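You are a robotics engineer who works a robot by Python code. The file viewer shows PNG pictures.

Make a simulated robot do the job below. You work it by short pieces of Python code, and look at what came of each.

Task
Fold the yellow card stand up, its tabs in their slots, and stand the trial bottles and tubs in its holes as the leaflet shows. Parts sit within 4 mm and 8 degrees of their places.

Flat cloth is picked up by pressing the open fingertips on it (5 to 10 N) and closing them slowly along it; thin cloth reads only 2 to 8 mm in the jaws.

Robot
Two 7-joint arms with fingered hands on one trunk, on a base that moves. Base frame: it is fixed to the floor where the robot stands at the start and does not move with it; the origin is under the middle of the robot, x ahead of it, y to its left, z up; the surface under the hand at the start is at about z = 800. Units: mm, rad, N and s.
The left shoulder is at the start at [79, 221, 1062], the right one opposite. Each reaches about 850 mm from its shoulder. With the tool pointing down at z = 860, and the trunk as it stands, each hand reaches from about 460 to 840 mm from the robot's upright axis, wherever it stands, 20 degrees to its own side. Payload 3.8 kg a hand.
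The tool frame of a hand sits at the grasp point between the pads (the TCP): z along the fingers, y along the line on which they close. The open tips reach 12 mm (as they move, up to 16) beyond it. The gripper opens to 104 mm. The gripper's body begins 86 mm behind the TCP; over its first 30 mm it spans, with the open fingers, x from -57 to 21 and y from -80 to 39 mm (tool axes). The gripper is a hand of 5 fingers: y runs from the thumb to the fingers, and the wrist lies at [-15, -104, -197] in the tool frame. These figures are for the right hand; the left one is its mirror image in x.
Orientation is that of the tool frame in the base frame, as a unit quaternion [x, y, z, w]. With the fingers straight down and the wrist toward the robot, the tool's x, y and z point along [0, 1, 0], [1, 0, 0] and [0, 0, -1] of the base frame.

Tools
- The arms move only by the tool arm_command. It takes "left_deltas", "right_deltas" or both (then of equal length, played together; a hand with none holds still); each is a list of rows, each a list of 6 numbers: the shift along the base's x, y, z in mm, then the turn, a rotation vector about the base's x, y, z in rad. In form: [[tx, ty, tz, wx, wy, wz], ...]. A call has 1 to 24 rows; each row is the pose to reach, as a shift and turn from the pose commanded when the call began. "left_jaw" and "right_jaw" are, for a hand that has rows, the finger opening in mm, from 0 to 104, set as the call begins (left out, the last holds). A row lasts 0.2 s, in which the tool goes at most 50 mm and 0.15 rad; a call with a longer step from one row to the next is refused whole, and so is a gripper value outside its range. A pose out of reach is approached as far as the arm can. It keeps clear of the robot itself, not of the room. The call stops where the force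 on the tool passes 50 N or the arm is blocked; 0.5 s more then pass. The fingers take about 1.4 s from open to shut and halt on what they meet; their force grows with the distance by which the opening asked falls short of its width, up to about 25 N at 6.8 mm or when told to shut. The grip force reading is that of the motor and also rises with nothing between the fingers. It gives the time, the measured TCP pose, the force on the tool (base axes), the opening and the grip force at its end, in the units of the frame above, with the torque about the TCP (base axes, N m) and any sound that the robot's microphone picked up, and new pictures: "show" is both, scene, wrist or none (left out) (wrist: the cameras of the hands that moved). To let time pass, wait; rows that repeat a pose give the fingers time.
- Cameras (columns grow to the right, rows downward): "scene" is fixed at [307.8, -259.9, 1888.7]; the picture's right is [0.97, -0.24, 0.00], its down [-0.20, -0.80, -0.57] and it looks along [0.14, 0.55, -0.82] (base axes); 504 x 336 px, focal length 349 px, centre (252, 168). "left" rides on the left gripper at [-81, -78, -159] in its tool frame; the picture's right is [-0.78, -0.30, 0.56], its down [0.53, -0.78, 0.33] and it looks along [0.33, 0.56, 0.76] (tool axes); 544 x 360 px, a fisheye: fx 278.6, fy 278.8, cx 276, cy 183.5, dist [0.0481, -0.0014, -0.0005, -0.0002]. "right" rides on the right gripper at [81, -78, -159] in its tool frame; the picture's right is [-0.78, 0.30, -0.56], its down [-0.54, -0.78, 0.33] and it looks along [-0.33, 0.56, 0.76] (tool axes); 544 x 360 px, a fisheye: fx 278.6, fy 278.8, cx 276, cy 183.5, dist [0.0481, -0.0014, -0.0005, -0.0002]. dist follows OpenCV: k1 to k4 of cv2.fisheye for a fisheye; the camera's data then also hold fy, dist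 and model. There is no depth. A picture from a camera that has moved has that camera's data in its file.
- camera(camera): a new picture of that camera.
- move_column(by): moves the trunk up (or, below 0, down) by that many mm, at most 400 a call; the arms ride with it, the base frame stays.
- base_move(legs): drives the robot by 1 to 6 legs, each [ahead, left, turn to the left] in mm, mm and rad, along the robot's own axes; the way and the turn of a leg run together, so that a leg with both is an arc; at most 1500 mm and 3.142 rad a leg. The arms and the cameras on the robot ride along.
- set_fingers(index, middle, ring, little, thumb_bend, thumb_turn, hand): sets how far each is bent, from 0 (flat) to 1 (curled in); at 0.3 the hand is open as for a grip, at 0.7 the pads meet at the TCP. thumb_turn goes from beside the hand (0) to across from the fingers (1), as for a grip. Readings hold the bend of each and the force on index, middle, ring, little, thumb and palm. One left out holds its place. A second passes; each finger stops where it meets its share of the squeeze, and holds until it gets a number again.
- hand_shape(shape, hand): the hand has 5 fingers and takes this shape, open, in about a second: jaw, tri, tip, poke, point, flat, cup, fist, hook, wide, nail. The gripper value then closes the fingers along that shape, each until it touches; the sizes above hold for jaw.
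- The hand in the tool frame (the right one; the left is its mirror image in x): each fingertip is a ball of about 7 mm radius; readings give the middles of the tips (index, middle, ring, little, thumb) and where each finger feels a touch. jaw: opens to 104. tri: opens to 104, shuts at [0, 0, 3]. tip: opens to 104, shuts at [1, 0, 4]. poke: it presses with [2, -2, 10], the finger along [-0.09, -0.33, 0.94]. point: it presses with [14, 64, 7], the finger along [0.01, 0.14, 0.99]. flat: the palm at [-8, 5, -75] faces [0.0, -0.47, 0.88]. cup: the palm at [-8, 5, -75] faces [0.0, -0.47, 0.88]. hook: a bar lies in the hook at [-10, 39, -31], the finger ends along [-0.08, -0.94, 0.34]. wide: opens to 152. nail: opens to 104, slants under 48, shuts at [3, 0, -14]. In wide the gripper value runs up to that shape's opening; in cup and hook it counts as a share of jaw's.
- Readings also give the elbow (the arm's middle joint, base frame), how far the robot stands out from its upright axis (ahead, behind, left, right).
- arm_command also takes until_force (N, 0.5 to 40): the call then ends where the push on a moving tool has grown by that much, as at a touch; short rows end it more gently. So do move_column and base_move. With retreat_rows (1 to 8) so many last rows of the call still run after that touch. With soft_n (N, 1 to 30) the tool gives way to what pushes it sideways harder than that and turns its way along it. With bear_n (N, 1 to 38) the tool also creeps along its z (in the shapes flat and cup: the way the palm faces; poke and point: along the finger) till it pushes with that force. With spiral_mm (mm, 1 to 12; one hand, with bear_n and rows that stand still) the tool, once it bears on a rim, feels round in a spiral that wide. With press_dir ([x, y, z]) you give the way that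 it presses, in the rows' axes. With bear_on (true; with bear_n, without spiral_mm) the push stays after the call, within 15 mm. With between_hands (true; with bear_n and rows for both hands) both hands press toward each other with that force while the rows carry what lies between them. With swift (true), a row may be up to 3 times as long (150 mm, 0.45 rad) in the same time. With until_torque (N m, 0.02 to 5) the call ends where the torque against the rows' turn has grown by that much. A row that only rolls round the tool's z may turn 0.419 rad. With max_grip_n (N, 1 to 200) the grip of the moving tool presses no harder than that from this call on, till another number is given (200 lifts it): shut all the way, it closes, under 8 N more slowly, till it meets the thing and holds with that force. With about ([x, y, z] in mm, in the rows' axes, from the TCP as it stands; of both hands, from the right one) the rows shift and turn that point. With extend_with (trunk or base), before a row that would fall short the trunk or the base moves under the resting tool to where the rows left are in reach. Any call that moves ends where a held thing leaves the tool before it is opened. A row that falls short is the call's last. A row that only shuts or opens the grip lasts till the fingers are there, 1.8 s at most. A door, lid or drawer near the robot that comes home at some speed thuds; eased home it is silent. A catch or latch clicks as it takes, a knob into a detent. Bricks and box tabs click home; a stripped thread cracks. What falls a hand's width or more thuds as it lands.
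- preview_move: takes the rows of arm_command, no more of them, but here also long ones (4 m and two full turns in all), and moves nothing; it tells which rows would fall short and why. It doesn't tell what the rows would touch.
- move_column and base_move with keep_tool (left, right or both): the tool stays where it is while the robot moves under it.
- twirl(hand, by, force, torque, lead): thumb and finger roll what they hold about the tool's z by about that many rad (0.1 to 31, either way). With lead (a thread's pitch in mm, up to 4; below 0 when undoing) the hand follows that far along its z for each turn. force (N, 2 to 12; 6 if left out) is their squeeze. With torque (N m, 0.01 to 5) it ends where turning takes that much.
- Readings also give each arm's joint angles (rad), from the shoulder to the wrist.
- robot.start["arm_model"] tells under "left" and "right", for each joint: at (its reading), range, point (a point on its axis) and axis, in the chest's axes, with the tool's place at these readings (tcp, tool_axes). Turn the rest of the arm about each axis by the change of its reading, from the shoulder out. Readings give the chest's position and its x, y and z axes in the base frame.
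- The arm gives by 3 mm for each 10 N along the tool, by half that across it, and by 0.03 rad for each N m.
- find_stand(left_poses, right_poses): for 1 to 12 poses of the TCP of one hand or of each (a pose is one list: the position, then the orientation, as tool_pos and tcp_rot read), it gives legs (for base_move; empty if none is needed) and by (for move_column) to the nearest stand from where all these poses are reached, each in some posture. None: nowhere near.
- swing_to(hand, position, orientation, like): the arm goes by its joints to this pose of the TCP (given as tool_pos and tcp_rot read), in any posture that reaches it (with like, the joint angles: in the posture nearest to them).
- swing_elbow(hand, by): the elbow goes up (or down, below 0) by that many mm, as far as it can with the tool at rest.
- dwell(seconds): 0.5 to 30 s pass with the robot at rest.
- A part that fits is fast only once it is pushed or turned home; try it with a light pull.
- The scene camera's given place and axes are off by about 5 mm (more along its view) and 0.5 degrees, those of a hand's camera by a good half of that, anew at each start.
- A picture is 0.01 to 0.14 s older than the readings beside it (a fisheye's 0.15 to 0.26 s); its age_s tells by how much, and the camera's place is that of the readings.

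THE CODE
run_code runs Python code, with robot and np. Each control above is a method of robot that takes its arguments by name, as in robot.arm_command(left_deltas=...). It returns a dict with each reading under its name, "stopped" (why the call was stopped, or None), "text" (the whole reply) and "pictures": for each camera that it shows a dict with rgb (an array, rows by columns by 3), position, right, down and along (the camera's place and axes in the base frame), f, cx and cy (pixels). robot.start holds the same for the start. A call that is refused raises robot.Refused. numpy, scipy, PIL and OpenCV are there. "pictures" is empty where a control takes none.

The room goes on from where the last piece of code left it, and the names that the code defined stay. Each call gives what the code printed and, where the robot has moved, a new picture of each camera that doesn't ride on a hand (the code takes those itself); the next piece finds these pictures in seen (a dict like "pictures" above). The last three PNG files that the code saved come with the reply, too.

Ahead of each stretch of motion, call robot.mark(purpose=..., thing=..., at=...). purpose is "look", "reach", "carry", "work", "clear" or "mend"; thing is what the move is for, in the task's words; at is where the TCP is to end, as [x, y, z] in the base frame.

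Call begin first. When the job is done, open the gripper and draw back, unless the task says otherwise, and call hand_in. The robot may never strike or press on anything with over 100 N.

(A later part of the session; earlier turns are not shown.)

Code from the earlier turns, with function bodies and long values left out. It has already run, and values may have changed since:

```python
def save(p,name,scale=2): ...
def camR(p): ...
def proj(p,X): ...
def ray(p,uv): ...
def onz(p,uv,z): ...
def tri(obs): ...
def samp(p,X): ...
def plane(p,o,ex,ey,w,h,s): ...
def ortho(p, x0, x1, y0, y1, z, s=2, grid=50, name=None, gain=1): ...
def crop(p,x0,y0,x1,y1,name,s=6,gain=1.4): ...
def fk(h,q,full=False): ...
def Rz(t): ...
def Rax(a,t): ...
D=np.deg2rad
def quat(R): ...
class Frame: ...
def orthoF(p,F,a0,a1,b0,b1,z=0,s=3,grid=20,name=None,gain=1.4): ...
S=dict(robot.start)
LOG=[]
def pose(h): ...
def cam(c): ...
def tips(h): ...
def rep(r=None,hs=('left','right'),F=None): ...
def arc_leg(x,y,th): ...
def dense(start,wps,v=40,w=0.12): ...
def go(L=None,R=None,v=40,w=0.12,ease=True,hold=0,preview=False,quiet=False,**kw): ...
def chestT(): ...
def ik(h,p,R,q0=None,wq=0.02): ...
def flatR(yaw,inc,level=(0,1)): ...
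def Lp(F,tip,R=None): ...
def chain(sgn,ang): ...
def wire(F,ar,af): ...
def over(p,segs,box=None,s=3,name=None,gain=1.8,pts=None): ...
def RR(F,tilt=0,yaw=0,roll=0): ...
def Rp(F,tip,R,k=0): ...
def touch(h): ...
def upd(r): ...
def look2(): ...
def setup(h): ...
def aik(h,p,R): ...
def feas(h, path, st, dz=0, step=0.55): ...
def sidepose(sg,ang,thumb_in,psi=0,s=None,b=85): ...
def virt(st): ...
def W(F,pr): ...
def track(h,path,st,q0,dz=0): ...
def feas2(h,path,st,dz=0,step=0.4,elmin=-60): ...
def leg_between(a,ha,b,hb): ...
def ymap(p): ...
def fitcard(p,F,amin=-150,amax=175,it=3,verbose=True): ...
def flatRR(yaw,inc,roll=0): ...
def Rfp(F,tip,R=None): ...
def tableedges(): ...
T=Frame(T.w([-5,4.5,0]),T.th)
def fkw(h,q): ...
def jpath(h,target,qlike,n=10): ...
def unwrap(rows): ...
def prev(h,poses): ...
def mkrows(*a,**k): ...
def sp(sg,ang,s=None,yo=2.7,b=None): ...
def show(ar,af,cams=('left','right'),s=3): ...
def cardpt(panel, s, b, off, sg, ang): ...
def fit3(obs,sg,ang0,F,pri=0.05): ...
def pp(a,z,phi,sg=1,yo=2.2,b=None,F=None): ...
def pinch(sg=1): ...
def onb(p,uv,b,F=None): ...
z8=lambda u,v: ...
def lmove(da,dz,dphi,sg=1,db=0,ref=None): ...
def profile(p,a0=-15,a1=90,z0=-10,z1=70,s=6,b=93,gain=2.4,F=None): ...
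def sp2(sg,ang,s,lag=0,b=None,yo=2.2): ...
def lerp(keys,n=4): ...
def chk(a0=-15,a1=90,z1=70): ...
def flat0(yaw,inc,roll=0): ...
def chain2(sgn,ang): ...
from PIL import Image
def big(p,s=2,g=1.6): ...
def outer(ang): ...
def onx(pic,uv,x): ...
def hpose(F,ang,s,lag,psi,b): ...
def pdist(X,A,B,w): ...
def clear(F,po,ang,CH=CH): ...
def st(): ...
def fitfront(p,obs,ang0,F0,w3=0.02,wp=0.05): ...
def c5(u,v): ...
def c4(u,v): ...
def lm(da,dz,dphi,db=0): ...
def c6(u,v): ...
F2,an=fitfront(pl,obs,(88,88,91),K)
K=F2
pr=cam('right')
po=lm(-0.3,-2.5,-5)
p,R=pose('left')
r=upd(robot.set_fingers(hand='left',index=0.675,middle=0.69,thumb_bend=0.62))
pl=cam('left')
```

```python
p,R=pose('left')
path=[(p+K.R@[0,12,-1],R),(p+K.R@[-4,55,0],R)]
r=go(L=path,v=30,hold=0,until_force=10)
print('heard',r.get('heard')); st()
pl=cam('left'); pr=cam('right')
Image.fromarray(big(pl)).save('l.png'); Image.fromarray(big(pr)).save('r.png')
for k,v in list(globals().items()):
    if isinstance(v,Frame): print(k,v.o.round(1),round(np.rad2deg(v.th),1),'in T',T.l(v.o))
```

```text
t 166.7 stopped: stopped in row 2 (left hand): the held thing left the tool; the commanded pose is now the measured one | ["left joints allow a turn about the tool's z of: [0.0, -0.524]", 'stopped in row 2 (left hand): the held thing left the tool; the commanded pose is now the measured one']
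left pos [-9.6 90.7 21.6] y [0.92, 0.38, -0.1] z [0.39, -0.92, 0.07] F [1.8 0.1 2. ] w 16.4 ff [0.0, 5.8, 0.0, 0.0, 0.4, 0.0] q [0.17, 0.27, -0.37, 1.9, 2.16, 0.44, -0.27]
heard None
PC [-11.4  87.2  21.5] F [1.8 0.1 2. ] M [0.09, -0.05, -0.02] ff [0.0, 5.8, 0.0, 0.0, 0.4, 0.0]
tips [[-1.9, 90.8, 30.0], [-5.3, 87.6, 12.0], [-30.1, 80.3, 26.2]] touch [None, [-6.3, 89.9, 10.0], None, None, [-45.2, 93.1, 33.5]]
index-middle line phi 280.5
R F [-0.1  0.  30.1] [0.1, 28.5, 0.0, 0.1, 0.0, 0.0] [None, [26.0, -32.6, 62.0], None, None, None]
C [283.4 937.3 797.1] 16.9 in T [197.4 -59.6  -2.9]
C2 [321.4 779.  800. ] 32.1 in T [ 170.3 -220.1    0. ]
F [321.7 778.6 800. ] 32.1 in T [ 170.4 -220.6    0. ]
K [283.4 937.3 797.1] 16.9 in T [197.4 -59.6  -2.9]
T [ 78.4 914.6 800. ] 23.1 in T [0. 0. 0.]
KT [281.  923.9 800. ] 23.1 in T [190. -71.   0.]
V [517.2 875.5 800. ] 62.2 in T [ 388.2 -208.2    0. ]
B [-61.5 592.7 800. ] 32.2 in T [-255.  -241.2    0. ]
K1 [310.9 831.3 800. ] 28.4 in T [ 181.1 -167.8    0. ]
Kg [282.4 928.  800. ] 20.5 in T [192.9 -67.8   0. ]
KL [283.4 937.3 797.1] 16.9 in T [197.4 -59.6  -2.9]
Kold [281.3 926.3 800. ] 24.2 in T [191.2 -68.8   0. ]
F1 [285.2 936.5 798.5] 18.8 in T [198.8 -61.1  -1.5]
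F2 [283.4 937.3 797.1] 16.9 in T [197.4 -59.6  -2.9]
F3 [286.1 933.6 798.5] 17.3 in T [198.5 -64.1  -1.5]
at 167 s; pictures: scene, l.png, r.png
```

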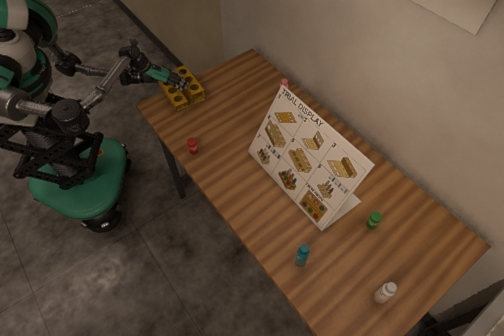

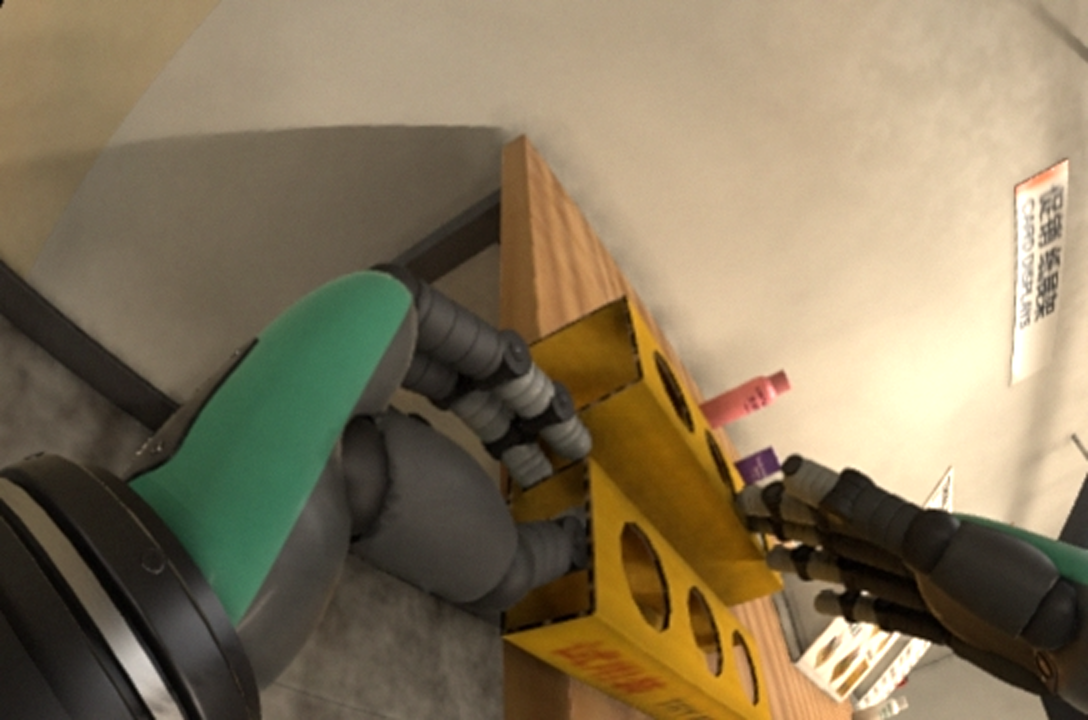

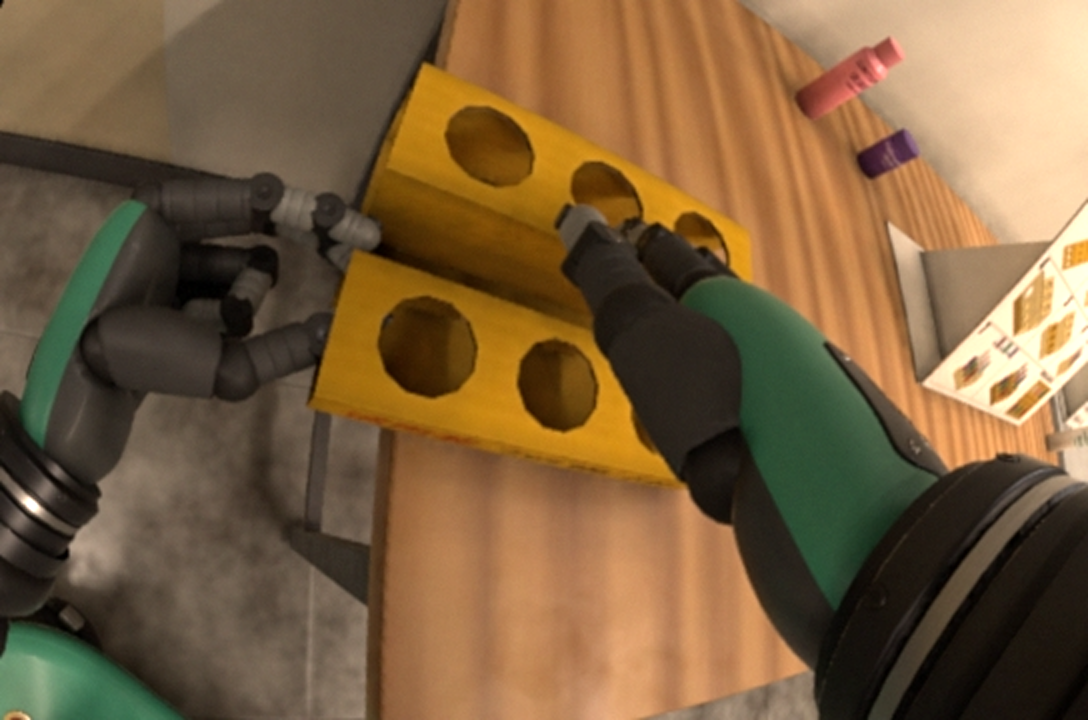

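```python
p,R=pose('left')
path=[(p+K.R@[1,14,-1],R),(p+K.R@[-10,60,0],R)]
robot.mark(purpose='clear',thing='front wing of the card stand',at=path[-1][0].tolist())
r=go(L=path,v=50,hold=0)
print('heard',r.get('heard')); st()
pl=cam('left'); pr=cam('right')
Image.fromarray(big(pl)).save('l.png'); Image.fromarray(big(pr)).save('r.png')
Image.fromarray(profile(pl,-90,90,-15,75,6,gain=2)).save('prof.png')
```

```text
t 167.5 stopped: stopped in row 2 (left hand): the held thing left the tool; the commanded pose is now the measured one | ["left joints allow a turn about the tool's z of: [0.0, -0.524]", 'stopped in row 2 (left hand): the held thing left the tool; the commanded pose is now the measured one']
left pos [-10.3  89.1  21.9] y [0.92, 0.38, -0.1] z [0.39, -0.92, 0.07] F [0.2 0.3 1.1] w 11.0 ff [0.0, 1.6, 0.1, 0.1, 0.3, 0.0] q [0.17, 0.28, -0.37, 1.9, 2.16, 0.44, -0.27]
heard None
PC [-12.1  85.6  21.8] F [0.2 0.3 1.1] M [0.0, 0.0, 0.02] ff [0.0, 1.6, 0.1, 0.1, 0.3, 0.0]
tips [[-0.9, 88.8, 29.6], [-5.8, 85.2, 12.8], [-24.6, 81.0, 26.3]] touch [None, [-4.1, 90.1, 7.1], None, None, None]
index-middle line phi 286.4
R F [-0.3  0.4 27.9] [0.0, 28.0, 0.1, 0.0, 0.0, 0.1] [None, [25.1, -33.9, 62.2], None, None, None]
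at 168 s; pictures: scene, l.png, r.png, prof.png
```

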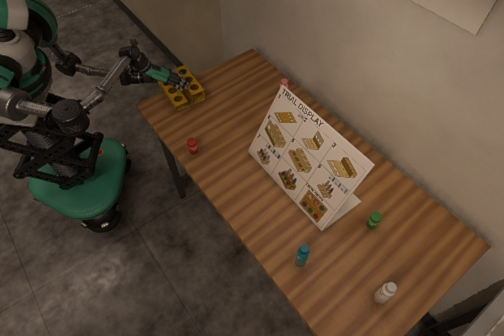

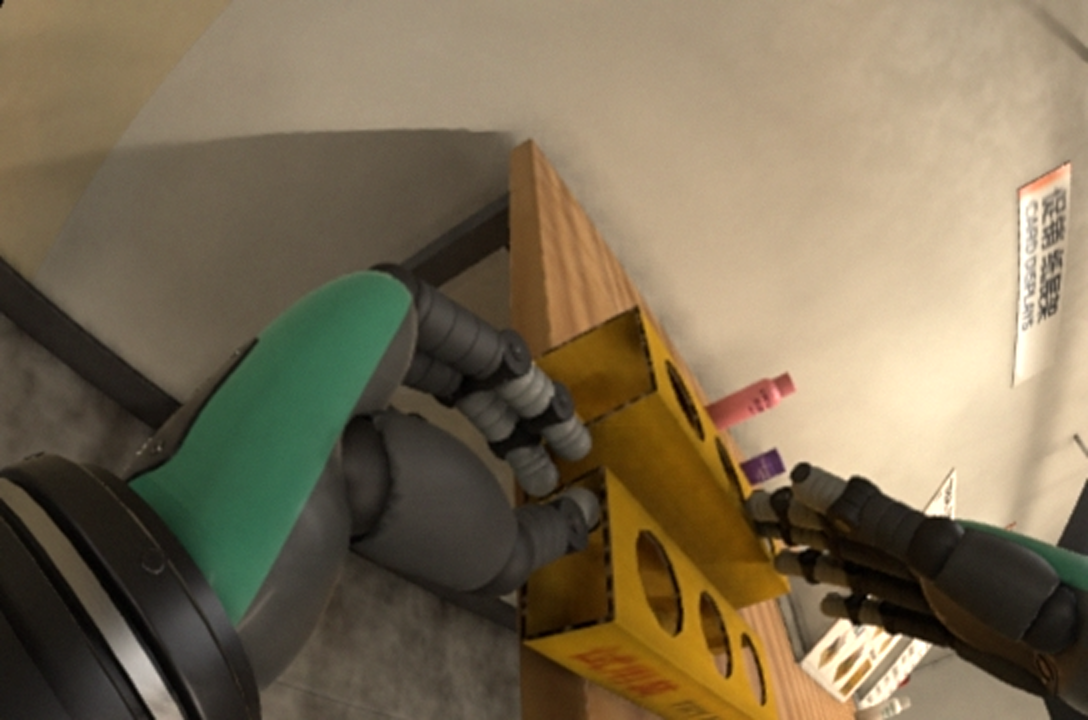

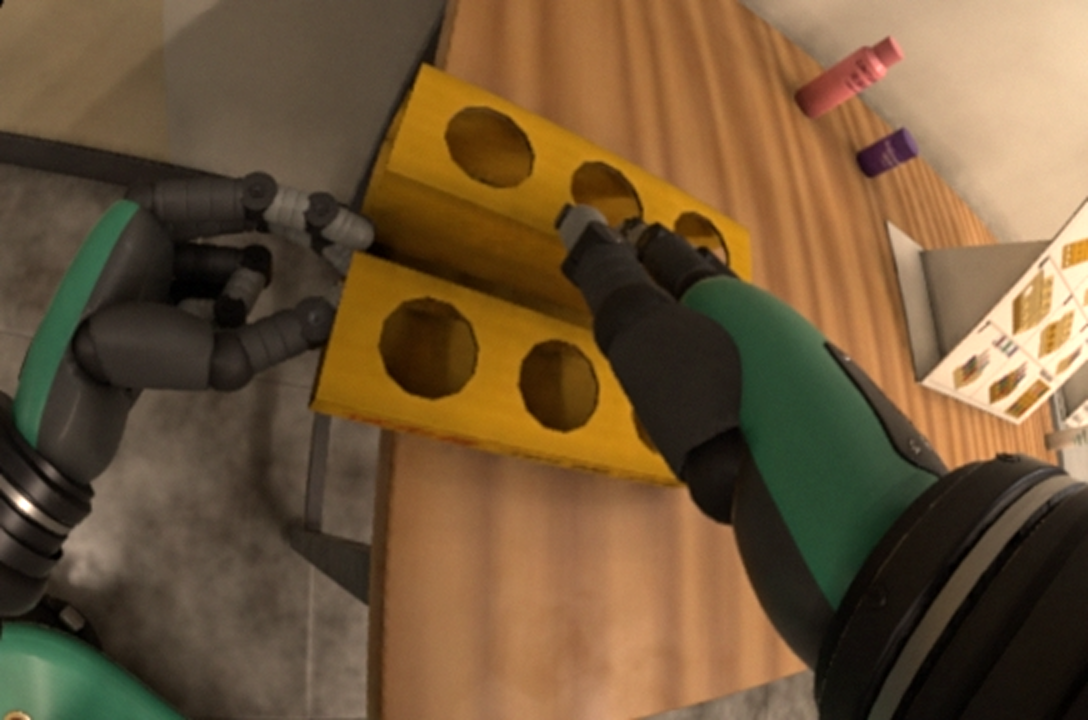

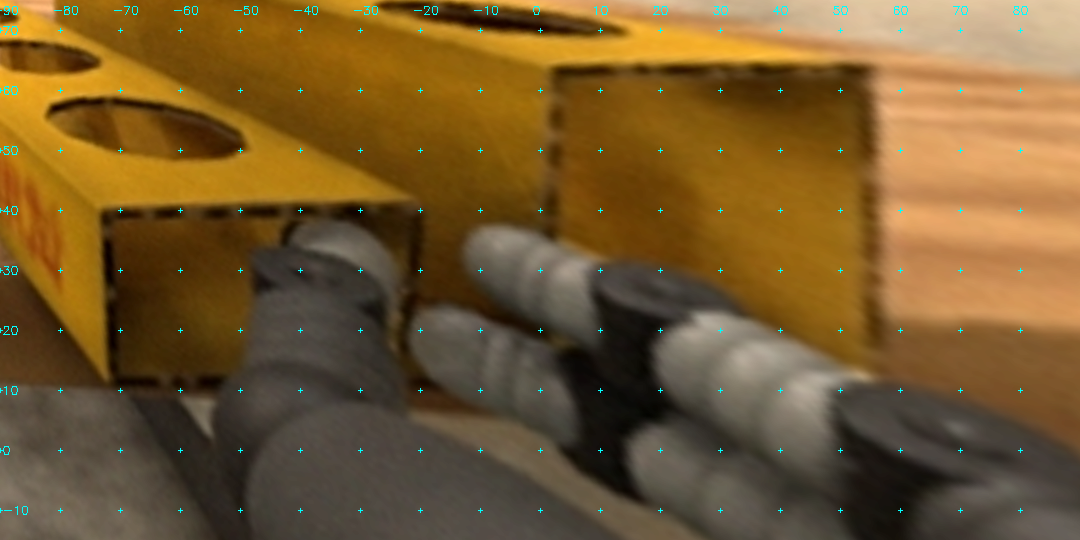

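```python
p,R=pose('left')
path=[(p+K.R@[0,20,-1],R),(p+K.R@[-15,70,5],R)]
r=go(L=path,v=60,hold=0,left_jaw=15)
print('heard',r.get('heard')); st()
pl=cam('left'); pr=cam('right')
Image.fromarray(big(pl)).save('l.png'); Image.fromarray(big(pr)).save('r.png')
Image.fromarray(profile(pl,-90,90,-15,75,6,gain=2)).save('prof.png')
```

```text
t 168.6 stopped: None | ["left joints allow a turn about the tool's z of: [0.0, -0.524]"]
left pos [-25.6 158.1  25.5] y [0.92, 0.38, -0.09] z [0.39, -0.92, 0.06] F [ 0.5 -1.   0. ] w 15.3 ff [0.1, 0.1, 0.0, 0.0, 0.1, 0.0] q [-0.03, 0.42, -0.25, 2.08, 2.19, 0.4, -0.2]
heard None
PC [-27.5 154.7  25.4] F [ 0.5 -1.   0. ] M [0.01, -0.0, 0.01] ff [0.1, 0.1, 0.0, 0.0, 0.1, 0.0]
tips [[-11.3, 160.3, 32.3], [-10.6, 159.2, 14.6], [-39.0, 148.9, 25.6]] touch []
index-middle line phi 267.7
R F [ 0.5  0.  29. ] [0.0, 28.3, 0.0, 0.0, 0.0, 0.1] [None, [25.3, -33.8, 62.1], None, None, None]
at 169 s; pictures: scene, l.png, r.png, prof.png
```

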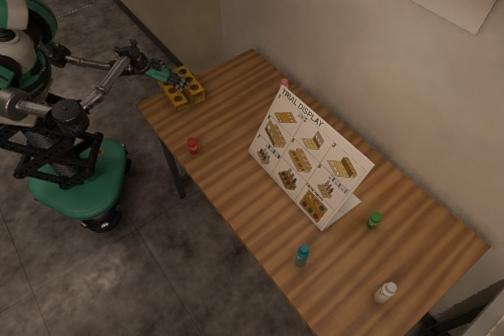

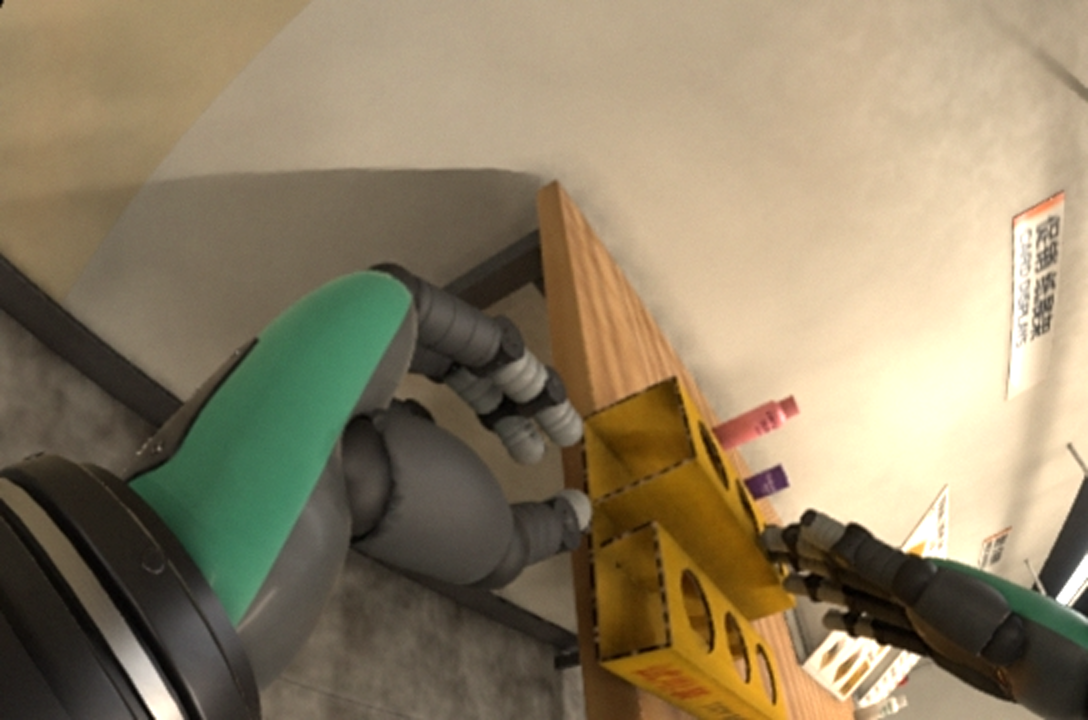

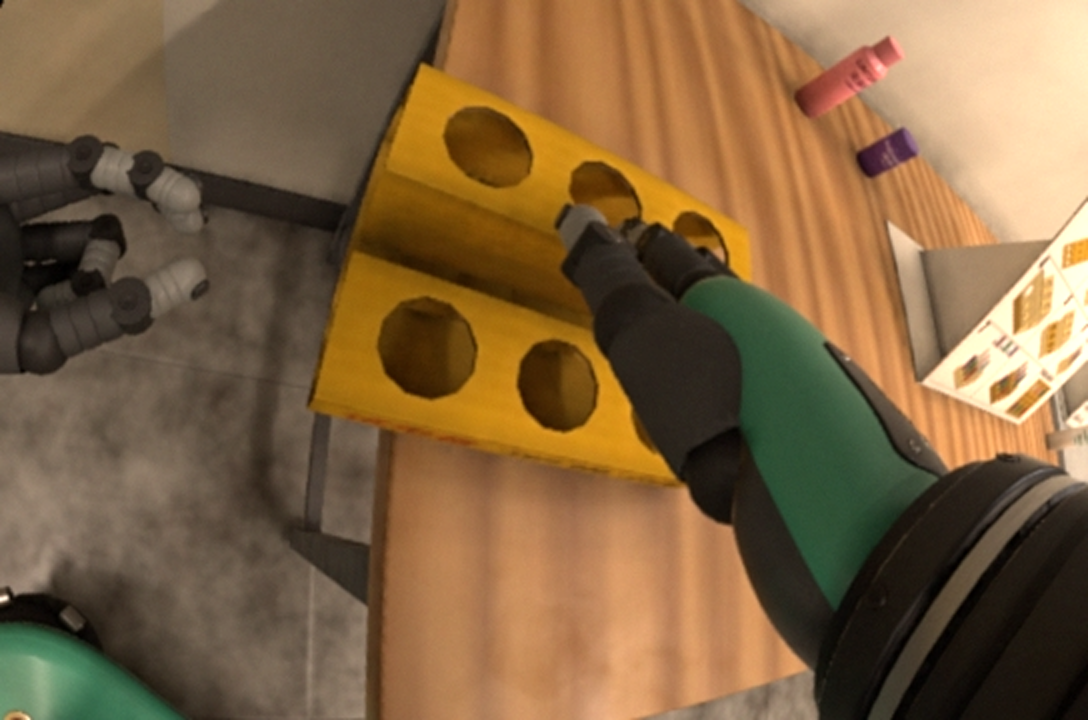

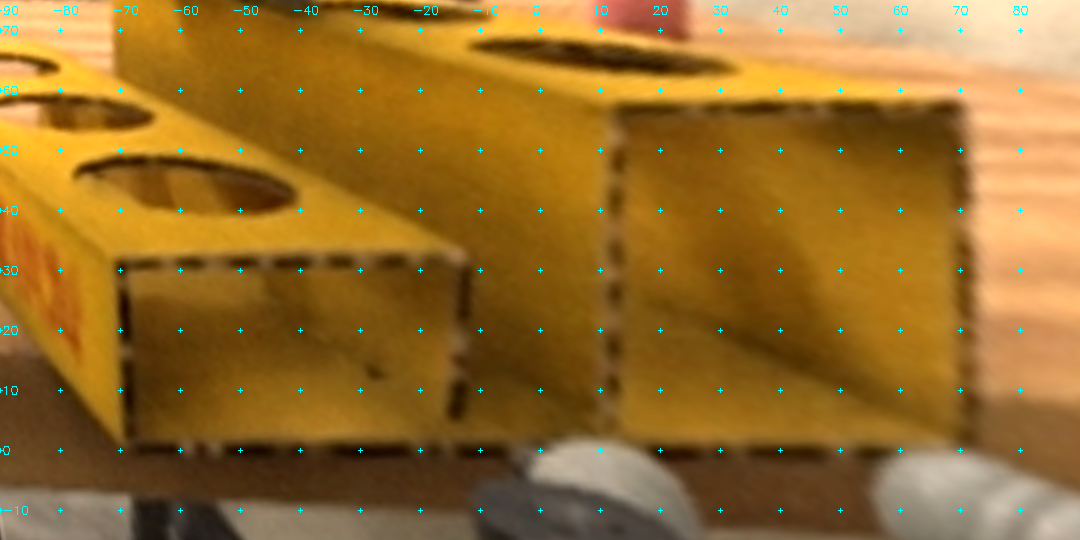

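```python
def c2(u,v): return (u/2,v/2)
obr={'H1L':c2(309,407),'H2L':c2(313,399),'H3L':c2(355,252),'hL':c2(427,348),'hM':c2(557,385),'RFL':c2(385,170),'rL':c2(488,146),'RBL':c2(422,64),'RBR':c2(749,232)}
F3,an3=fitfront(pr,obr,(90,90,90),K)
K=Frame(np.r_[F3.o[:2],800.],F3.th); C=K; KL=K; print(T.l(K.o),np.rad2deg(K.th-T.th))
p,R=pose('right')
tgt=p+K.R@[0,-140,0]
r=go(R=[(tgt,R)],v=50,preview=True)
print(S['robot x, y, heading'],S['trunk travel left (down, up)'],S['stands out'],S['chest position'])
```

```text
off [ 2.6 -4.7  0.1] yaw 0.6 ang [87.  91.3 87.1] sum 265.4 tip [-10.7   1.4] res [-1.6, 1.0, 0.9, -0.5, -0.4, -0.3, 0.0, 0.2, 0.2, 0.9, 0.6, -1.0, 0.5, 0.3, 0.5, 0.3, -1.6, -0.7]
[199.4 -64.5   0. ] -5.592938969577642
5 every row is in reach
right fingertips at the last pose, as now bent (base frame): [[342.0, 798.0, 835.0], [353.0, 775.0, 829.0], [343.0, 753.0, 833.0], [325.0, 731.0, 850.0], [309.0, 826.0, 866.0]]
[-368.7, 1027.9, -0.209] [-151.0, 306.0] [705.0, 364.0, 402.0, 373.0] [-332.6, 1021.7, 1072.4]
at 169 s; pictures: scene
```

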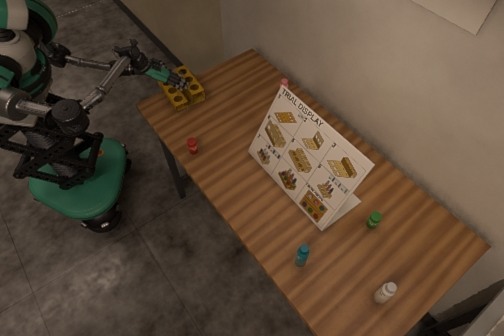

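```python
PR0=pr; PL0=pl
d=K.R@[0,-140,0]
u=np.linspace(0,1,15)[1:]; u=u*u*(3-2*u)
rows=[[0]*6]*4+[np.r_[d*x,0,0,0].tolist() for x in u]
robot.mark(purpose='carry',thing='folded card stand',at=tgt.tolist())
r=upd(robot.arm_command(right_deltas=rows,bear_n=7,press_dir=[0,0,-1]))
rep(r,hs=('right',)); print(touch('right'), r.get('heard'))
pl=cam('left'); pr=cam('right')
Image.fromarray(big(pl)).save('l.png'); Image.fromarray(big(pr)).save('r.png')
```

```text
t 172.7 stopped: None | ["right joints allow a turn about the tool's z of: [1.571, -0.349]"]
right pos [ -86.3 -127.9   68.2] y [0.93, -0.29, -0.22] z [-0.21, 0.07, -0.97] F [0.4 0.6 2.3] w 0.0 ff [0.1, 3.2, 0.1, 0.0, 0.0, 0.1] q [1.71, 0.53, -1.35, 1.33, -1.92, 1.36, -2.56]
[None, [14.6, -170.8, 58.5], None, None, None] None
at 173 s; pictures: scene, l.png, r.png
```

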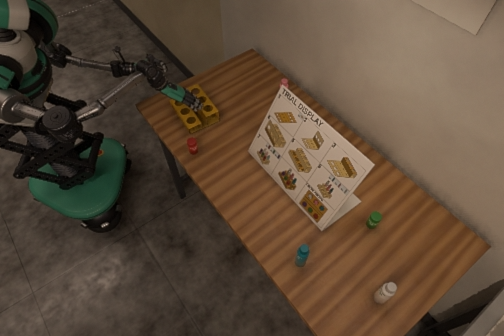

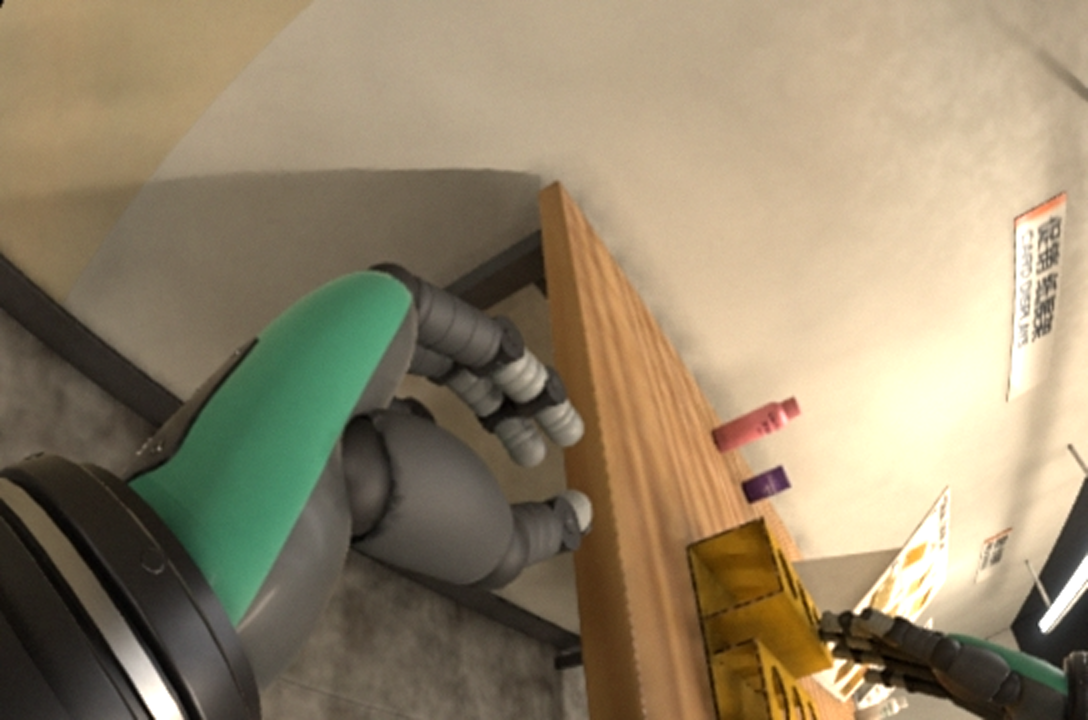

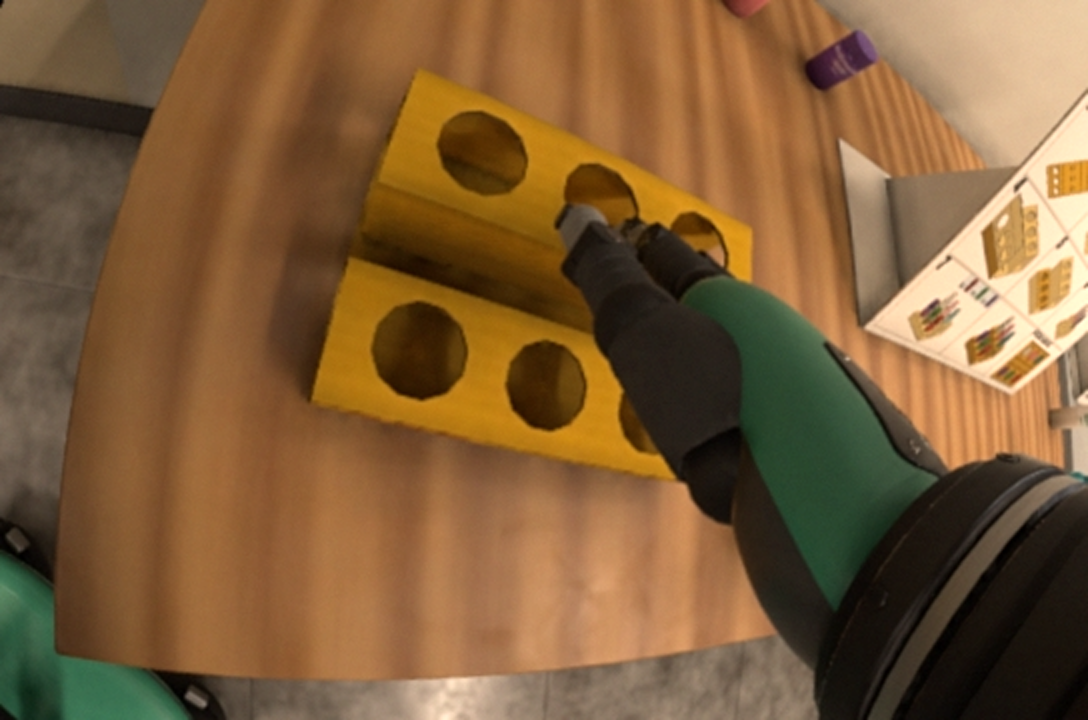

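```python
K0=Frame(K.w([-9,-138,0]),K.th+D(2))
obr={'H1L':c2(310,402),'H2L':c2(313,399),'H3L':c2(349,257),'hL':c2(420,349),'hM':c2(546,385),'RFL':c2(377,181),'rL':c2(482,152),'RBL':c2(418,69),'RBR':c2(753,229)}
F3,an3=fitfront(pr,obr,(90,90,90),K0)
K=Frame(np.r_[F3.o[:2],800.],F3.th); C=K; KL=K; print('stand in T',T.l(K.o),np.rad2deg(K.th-T.th))
def cr(p,x0,y0,x1,y1,s,g=1.6): return np.array(Image.fromarray(np.clip(p['rgb']*float(g),0,255).astype(np.uint8)).crop((x0,y0,x1,y1)).resize((int((x1-x0)*s),int((y1-y0)*s)),Image.BICUBIC))
Image.fromarray(np.hstack([cr(PR0,385,10,470,100,7,1.3),cr(pl,345,180,430,270,7,1.3)])).save('c1.png')
print(len(LOG)); 
# leaflet, best earlier view
A=np.array([627,600,1068.]);Bq=np.array([788,212,1067.]);Cq=np.array([492,547,800.])
ex=(Bq-A)/np.linalg.norm(Bq-A); ey=(Cq-A)-((Cq-A)@ex)*ex; Hh=np.linalg.norm(ey); ey/=Hh
best=[]
for i,e in enumerate(LOG):
    pic=e[1]; ctr=A+ex*200+ey*250; uv=proj(pic,np.array([ctr,ctr+ex*10,ctr+ey*10]))
    if 0<uv[0,0]<pic['rgb'].shape[1] and 0<uv[0,1]<pic['rgb'].shape[0]: best.append((abs(np.cross(uv[1]-uv[0],uv[2]-uv[0])),i,e[0]))
best.sort(reverse=True); print(best[:6])
im=plane(LOG[best[0][1]][1],A+ey*110,ex,ey,420,210,3); Image.fromarray(im.astype(np.uint8)).save('c2.png')
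```

```text
off [ 1.1 -3.6 -1.7] yaw -1.9 ang [89.2 91.1 90.6] sum 270.9 tip [-12.6  -0.6] res [-1.1, 1.2, -0.1, -0.4, 0.7, 0.2, -0.2, 0.4, 0.1, 0.0, 0.7, -0.5, 0.5, 0.2, 0.3, -0.5, -1.6, -0.4]
stand in T [ 177.9 -204.6    0. ] -5.446349412089575
94
[(np.float64(11.135000343921769), 8, 'right'), (np.float64(7.824879003849577), 93, 'right'), (np.float64(7.720990016039691), 22, 'right'), (np.float64(6.87682962072798), 20, 'right'), (np.float64(6.450089968450882), 1, 'right'), (np.float64(6.391140661334607), 4, 'right')]
at 173 s; pictures: c1.png, c2.png
```

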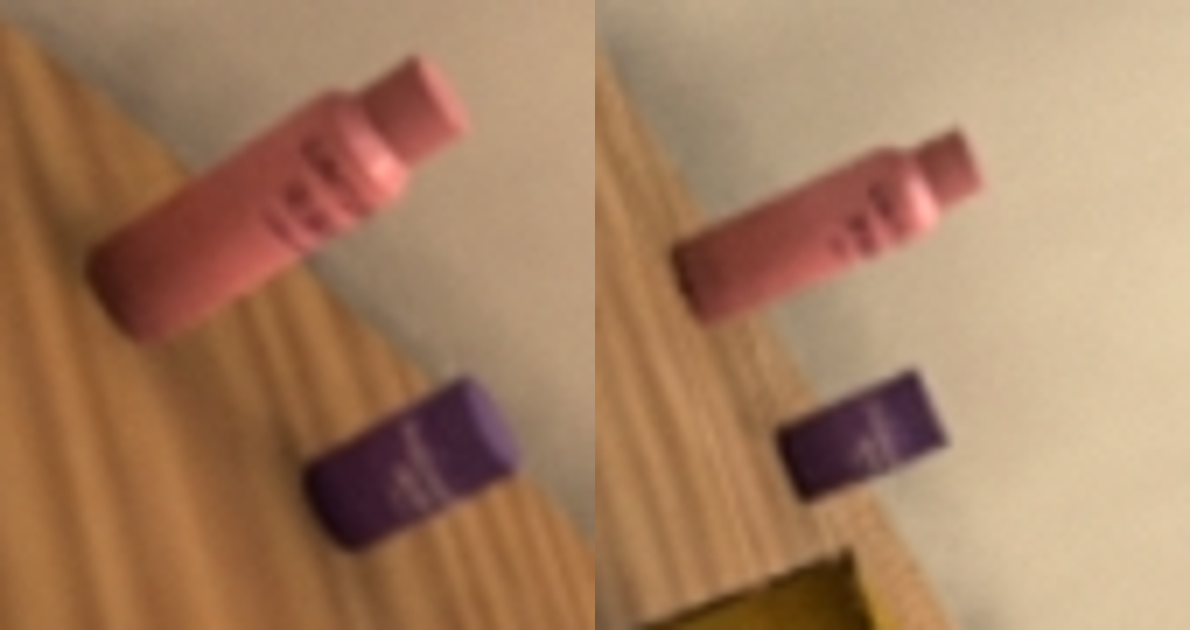

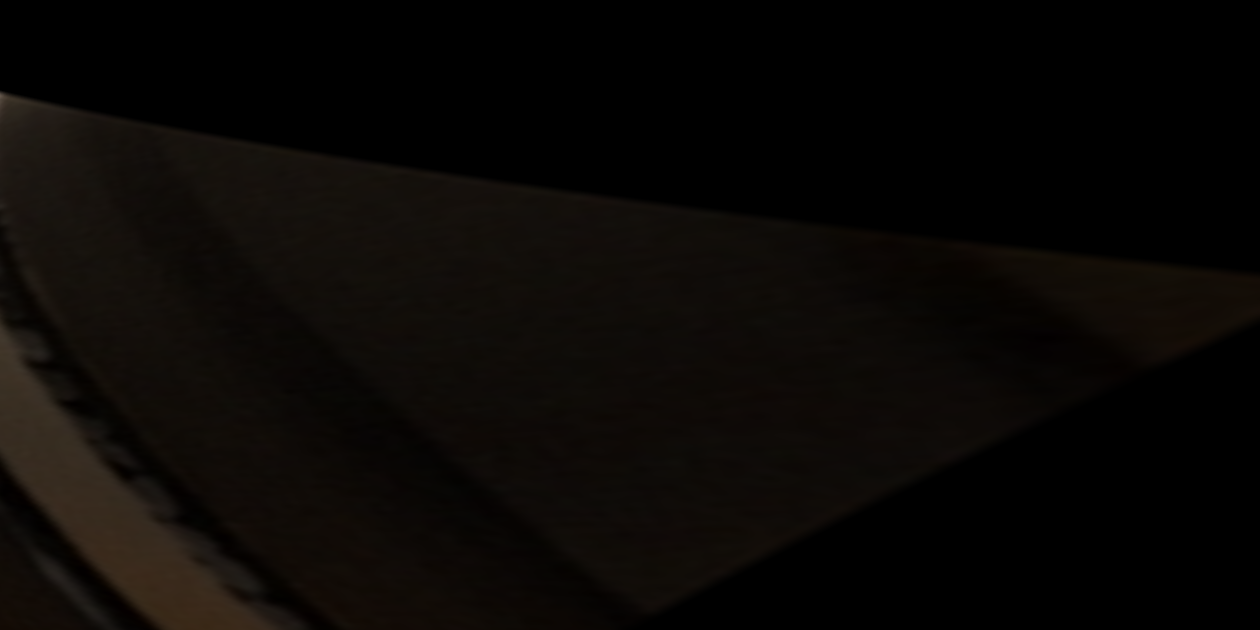

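```python
ps=cam('scene')
ims=[np.clip(plane(q,A+ey*0,ex,ey,420,320,2.2)*g,0,255).astype(np.uint8) for q,g in ((pr,1.3),(ps,1.7))]
Image.fromarray(np.vstack(ims)).save('c2.png')
def cR(u,v): return np.array([385+u/7,10+v/7])
def cL(u,v): return np.array([345+(u-595)/7,180+v/7])
for n,a_,b_ in (('pink top',cR(442,93),cL(971,159)),('pink bot',cR(125,296),cL(697,284)),('purple top',cR(492,420),cL(932,407)),('purple bot',cR(340,502),cL(797,464))):
    X,e=tri([(PR0,a_),(pl,b_)]); print(n,T.l(X),e, 'onz',T.l(onz(PR0,a_,800)) if 'bot' in n else '')
print(T.l(onz(pr,np.array([412.,36.5]),800)))
crop(ps,170,60,420,320,s=4,gain=1.9,name='c1.png')
```

```text
pink top [ 516.4 -374.1  115.5] [[-0.1, 0.8], [0.1, -0.6]] onz 
pink bot [ 514.8 -371.8    1.5] [[-0.0, 0.4], [0.1, -0.3]] onz [ 519.2 -375.2    0. ]
purple top [ 492.4 -486.3   61.5] [[-0.1, 1.3], [0.1, -1.0]] onz 
purple bot [ 496.2 -492.    -0.4] [[-0.0, 1.2], [0.1, -0.9]] onz [ 500.  -493.1    0. ]
[ 506.2 -503.4    0. ]
at 173 s; pictures: c2.png, c1.png
```

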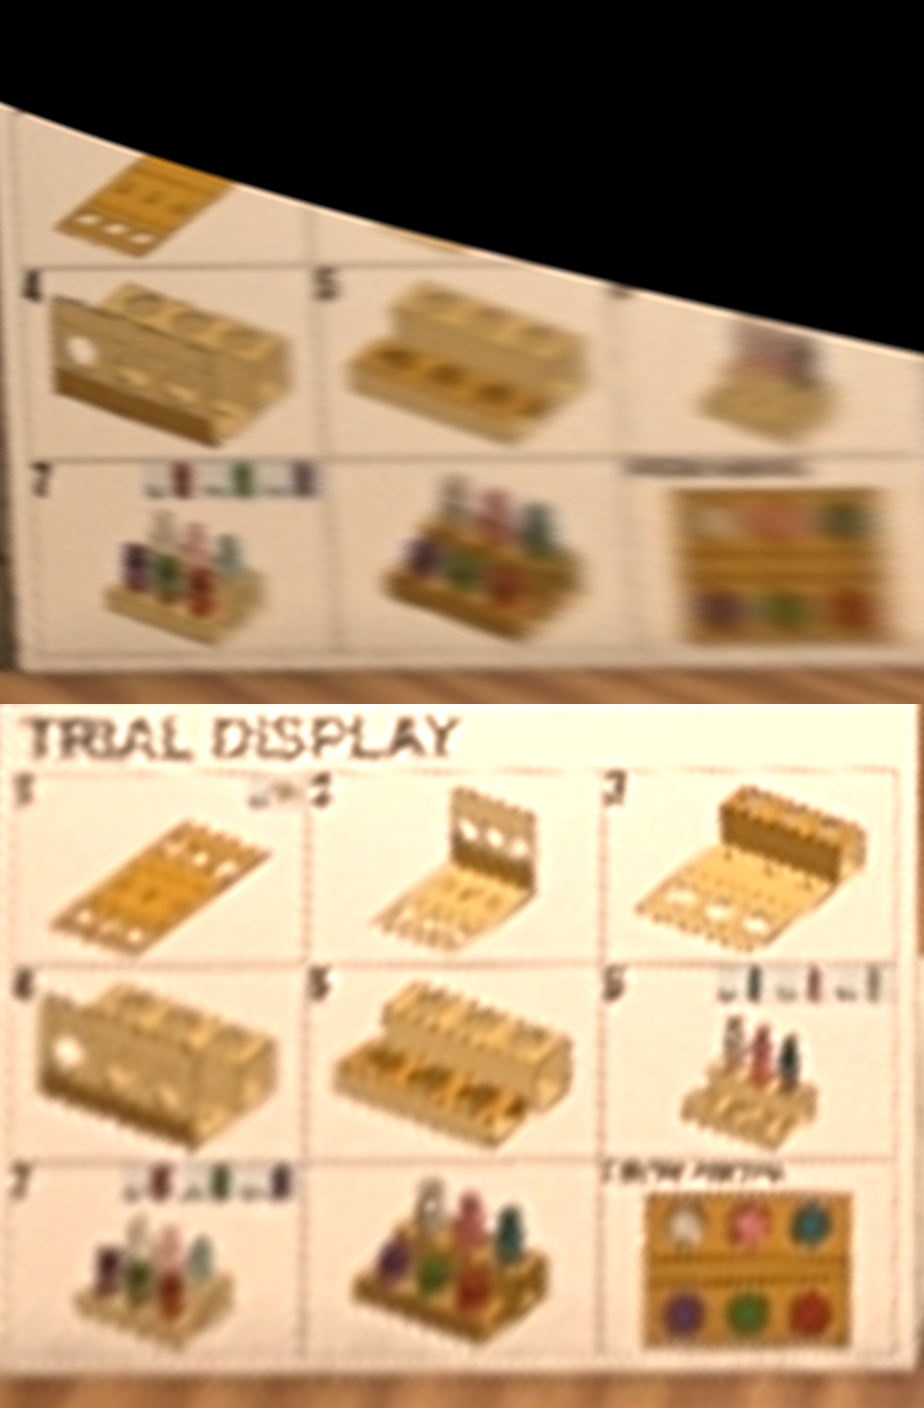

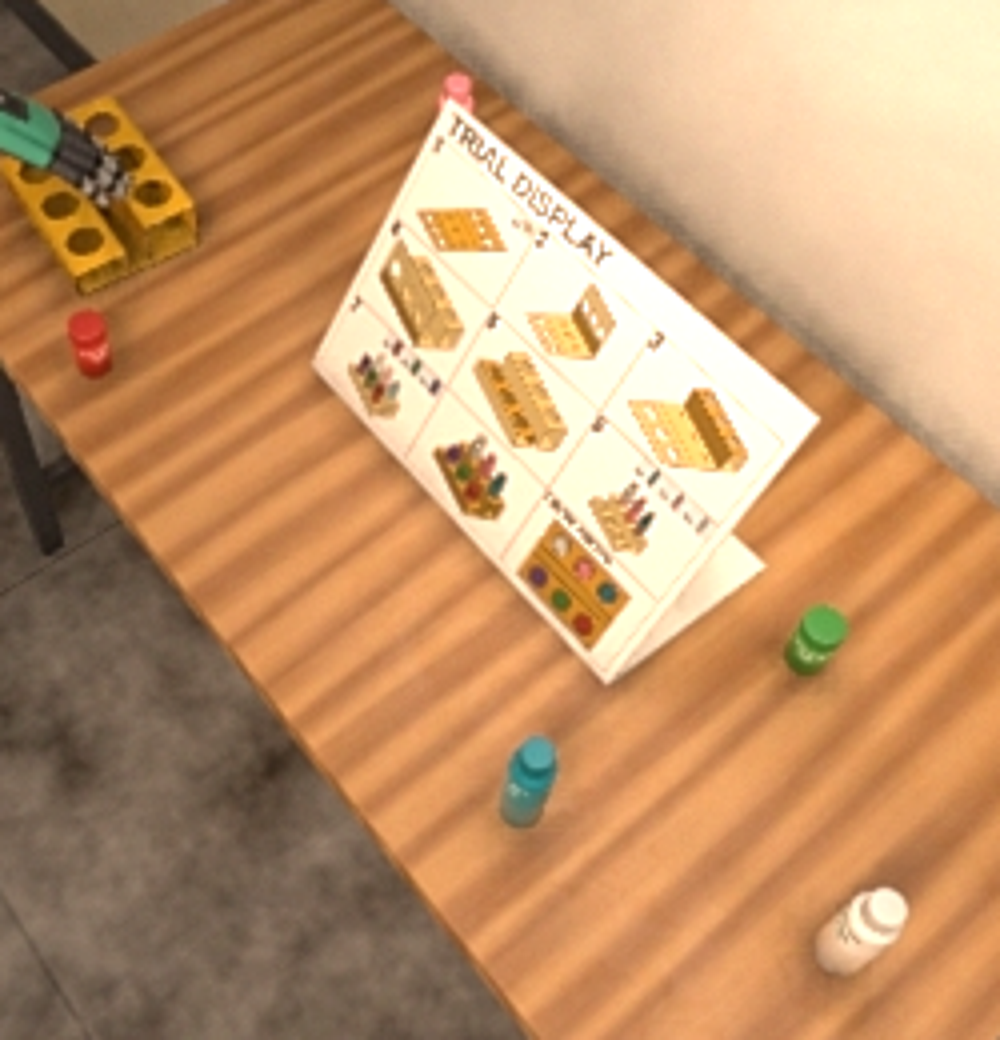

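```python
def cS(u,v): return np.array([170+u/4,60+v/4])
IT={}
for n,b_,t_,h in (('teal',(522,810),(537,753),116),('white',(841,952),(888,906),116),('green',(807,657),(825,622),62),('red',(94,360),(87,324),62)):
    Xb=onz(ps,cS(*b_),800); Xt=onz(ps,cS(*t_),800+h); print(n,T.l(Xb),T.l(Xt)); IT[n]=T.l((Xb+Xt)/2)[:2]
print('pink top',T.l(onz(ps,cS(458,82),916)))
print('leaf',[T.l(onz(ps,cS(*uv),z)).round(0).tolist() for uv,z in (((313,362),800),((608,684),800),((450,100),1068),((820,418),1068),((766,567),801))])
print('stand hole R rear',K.l(onz(ps,cS(150,192),857.5)),'front R',K.l(onz(ps,cS(84,241),832)),'front M',K.l(onz(ps,cS(61,205),832)))
print(robot.start['arm_model']['right'])
```

```text
teal [ 105.1 -956.     0. ] [ 104.3 -953.4  116. ]
white [  224.4 -1182.7     0. ] [  223.  -1180.3   116. ]
green [  387.7 -1001.6     0. ] [ 386.8 -998.8   62. ]
red [  69.7 -363.6    0. ] [  68.6 -368.9   62. ]
pink top [ 521.  -366.6  116. ]
leaf [[240.0, -495.0, 0.0], [235.0, -918.0, 0.0], [381.0, -505.0, 268.0], [380.0, -921.0, 268.0], [424.0, -920.0, 1.0]]
stand hole R rear [ 38.1 -48.1  57.5] front R [-41.3 -50.5  32. ] front M [-39.7   7.1  32. ]
{'at': [2.11447, 0.08029, -1.17565, 1.52996, -1.95233, 1.89927, -1.82579], 'range': [[-1.15192, 2.96706], [-0.40143, 2.56563], [-2.56563, 2.56563], [0.03491, 2.51327], [-2.86234, 2.86234], [-2.00713, 2.00713], [-3.00197, 3.00197]], 'point': [[39.7, -152.2, 0.2], [39.7, -221.3, 0.2], [114.4, -228.3, 45.4], [284.7, -217.5, 161.7], [299.5, -124.9, 217.3], [277.0, 79.4, 303.9], [319.8, 79.4, 269.3]], 'axis': [[0.0, -1.0, -0.0001], [0.5175, 0.0001, -0.8557], [0.8529, -0.0803, 0.5158], [-0.504, -0.3838, 0.7737], [-0.1009, 0.9159, 0.3886], [-0.6084, 0.2523, -0.7525], [0.7776, 0.0002, -0.6287]], 'slides': [False, False, False, False, False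, False, False], 'tcp': [426.2, 94.4, 137.9], 'tool_axes': [[-0.0002, 1.0, 0.0001], [0.9701, 0.0002, 0.2427], [0.2427, 0.0002, -0.9701]]}
at 173 s; pictures: none, as the robot has not moved
```

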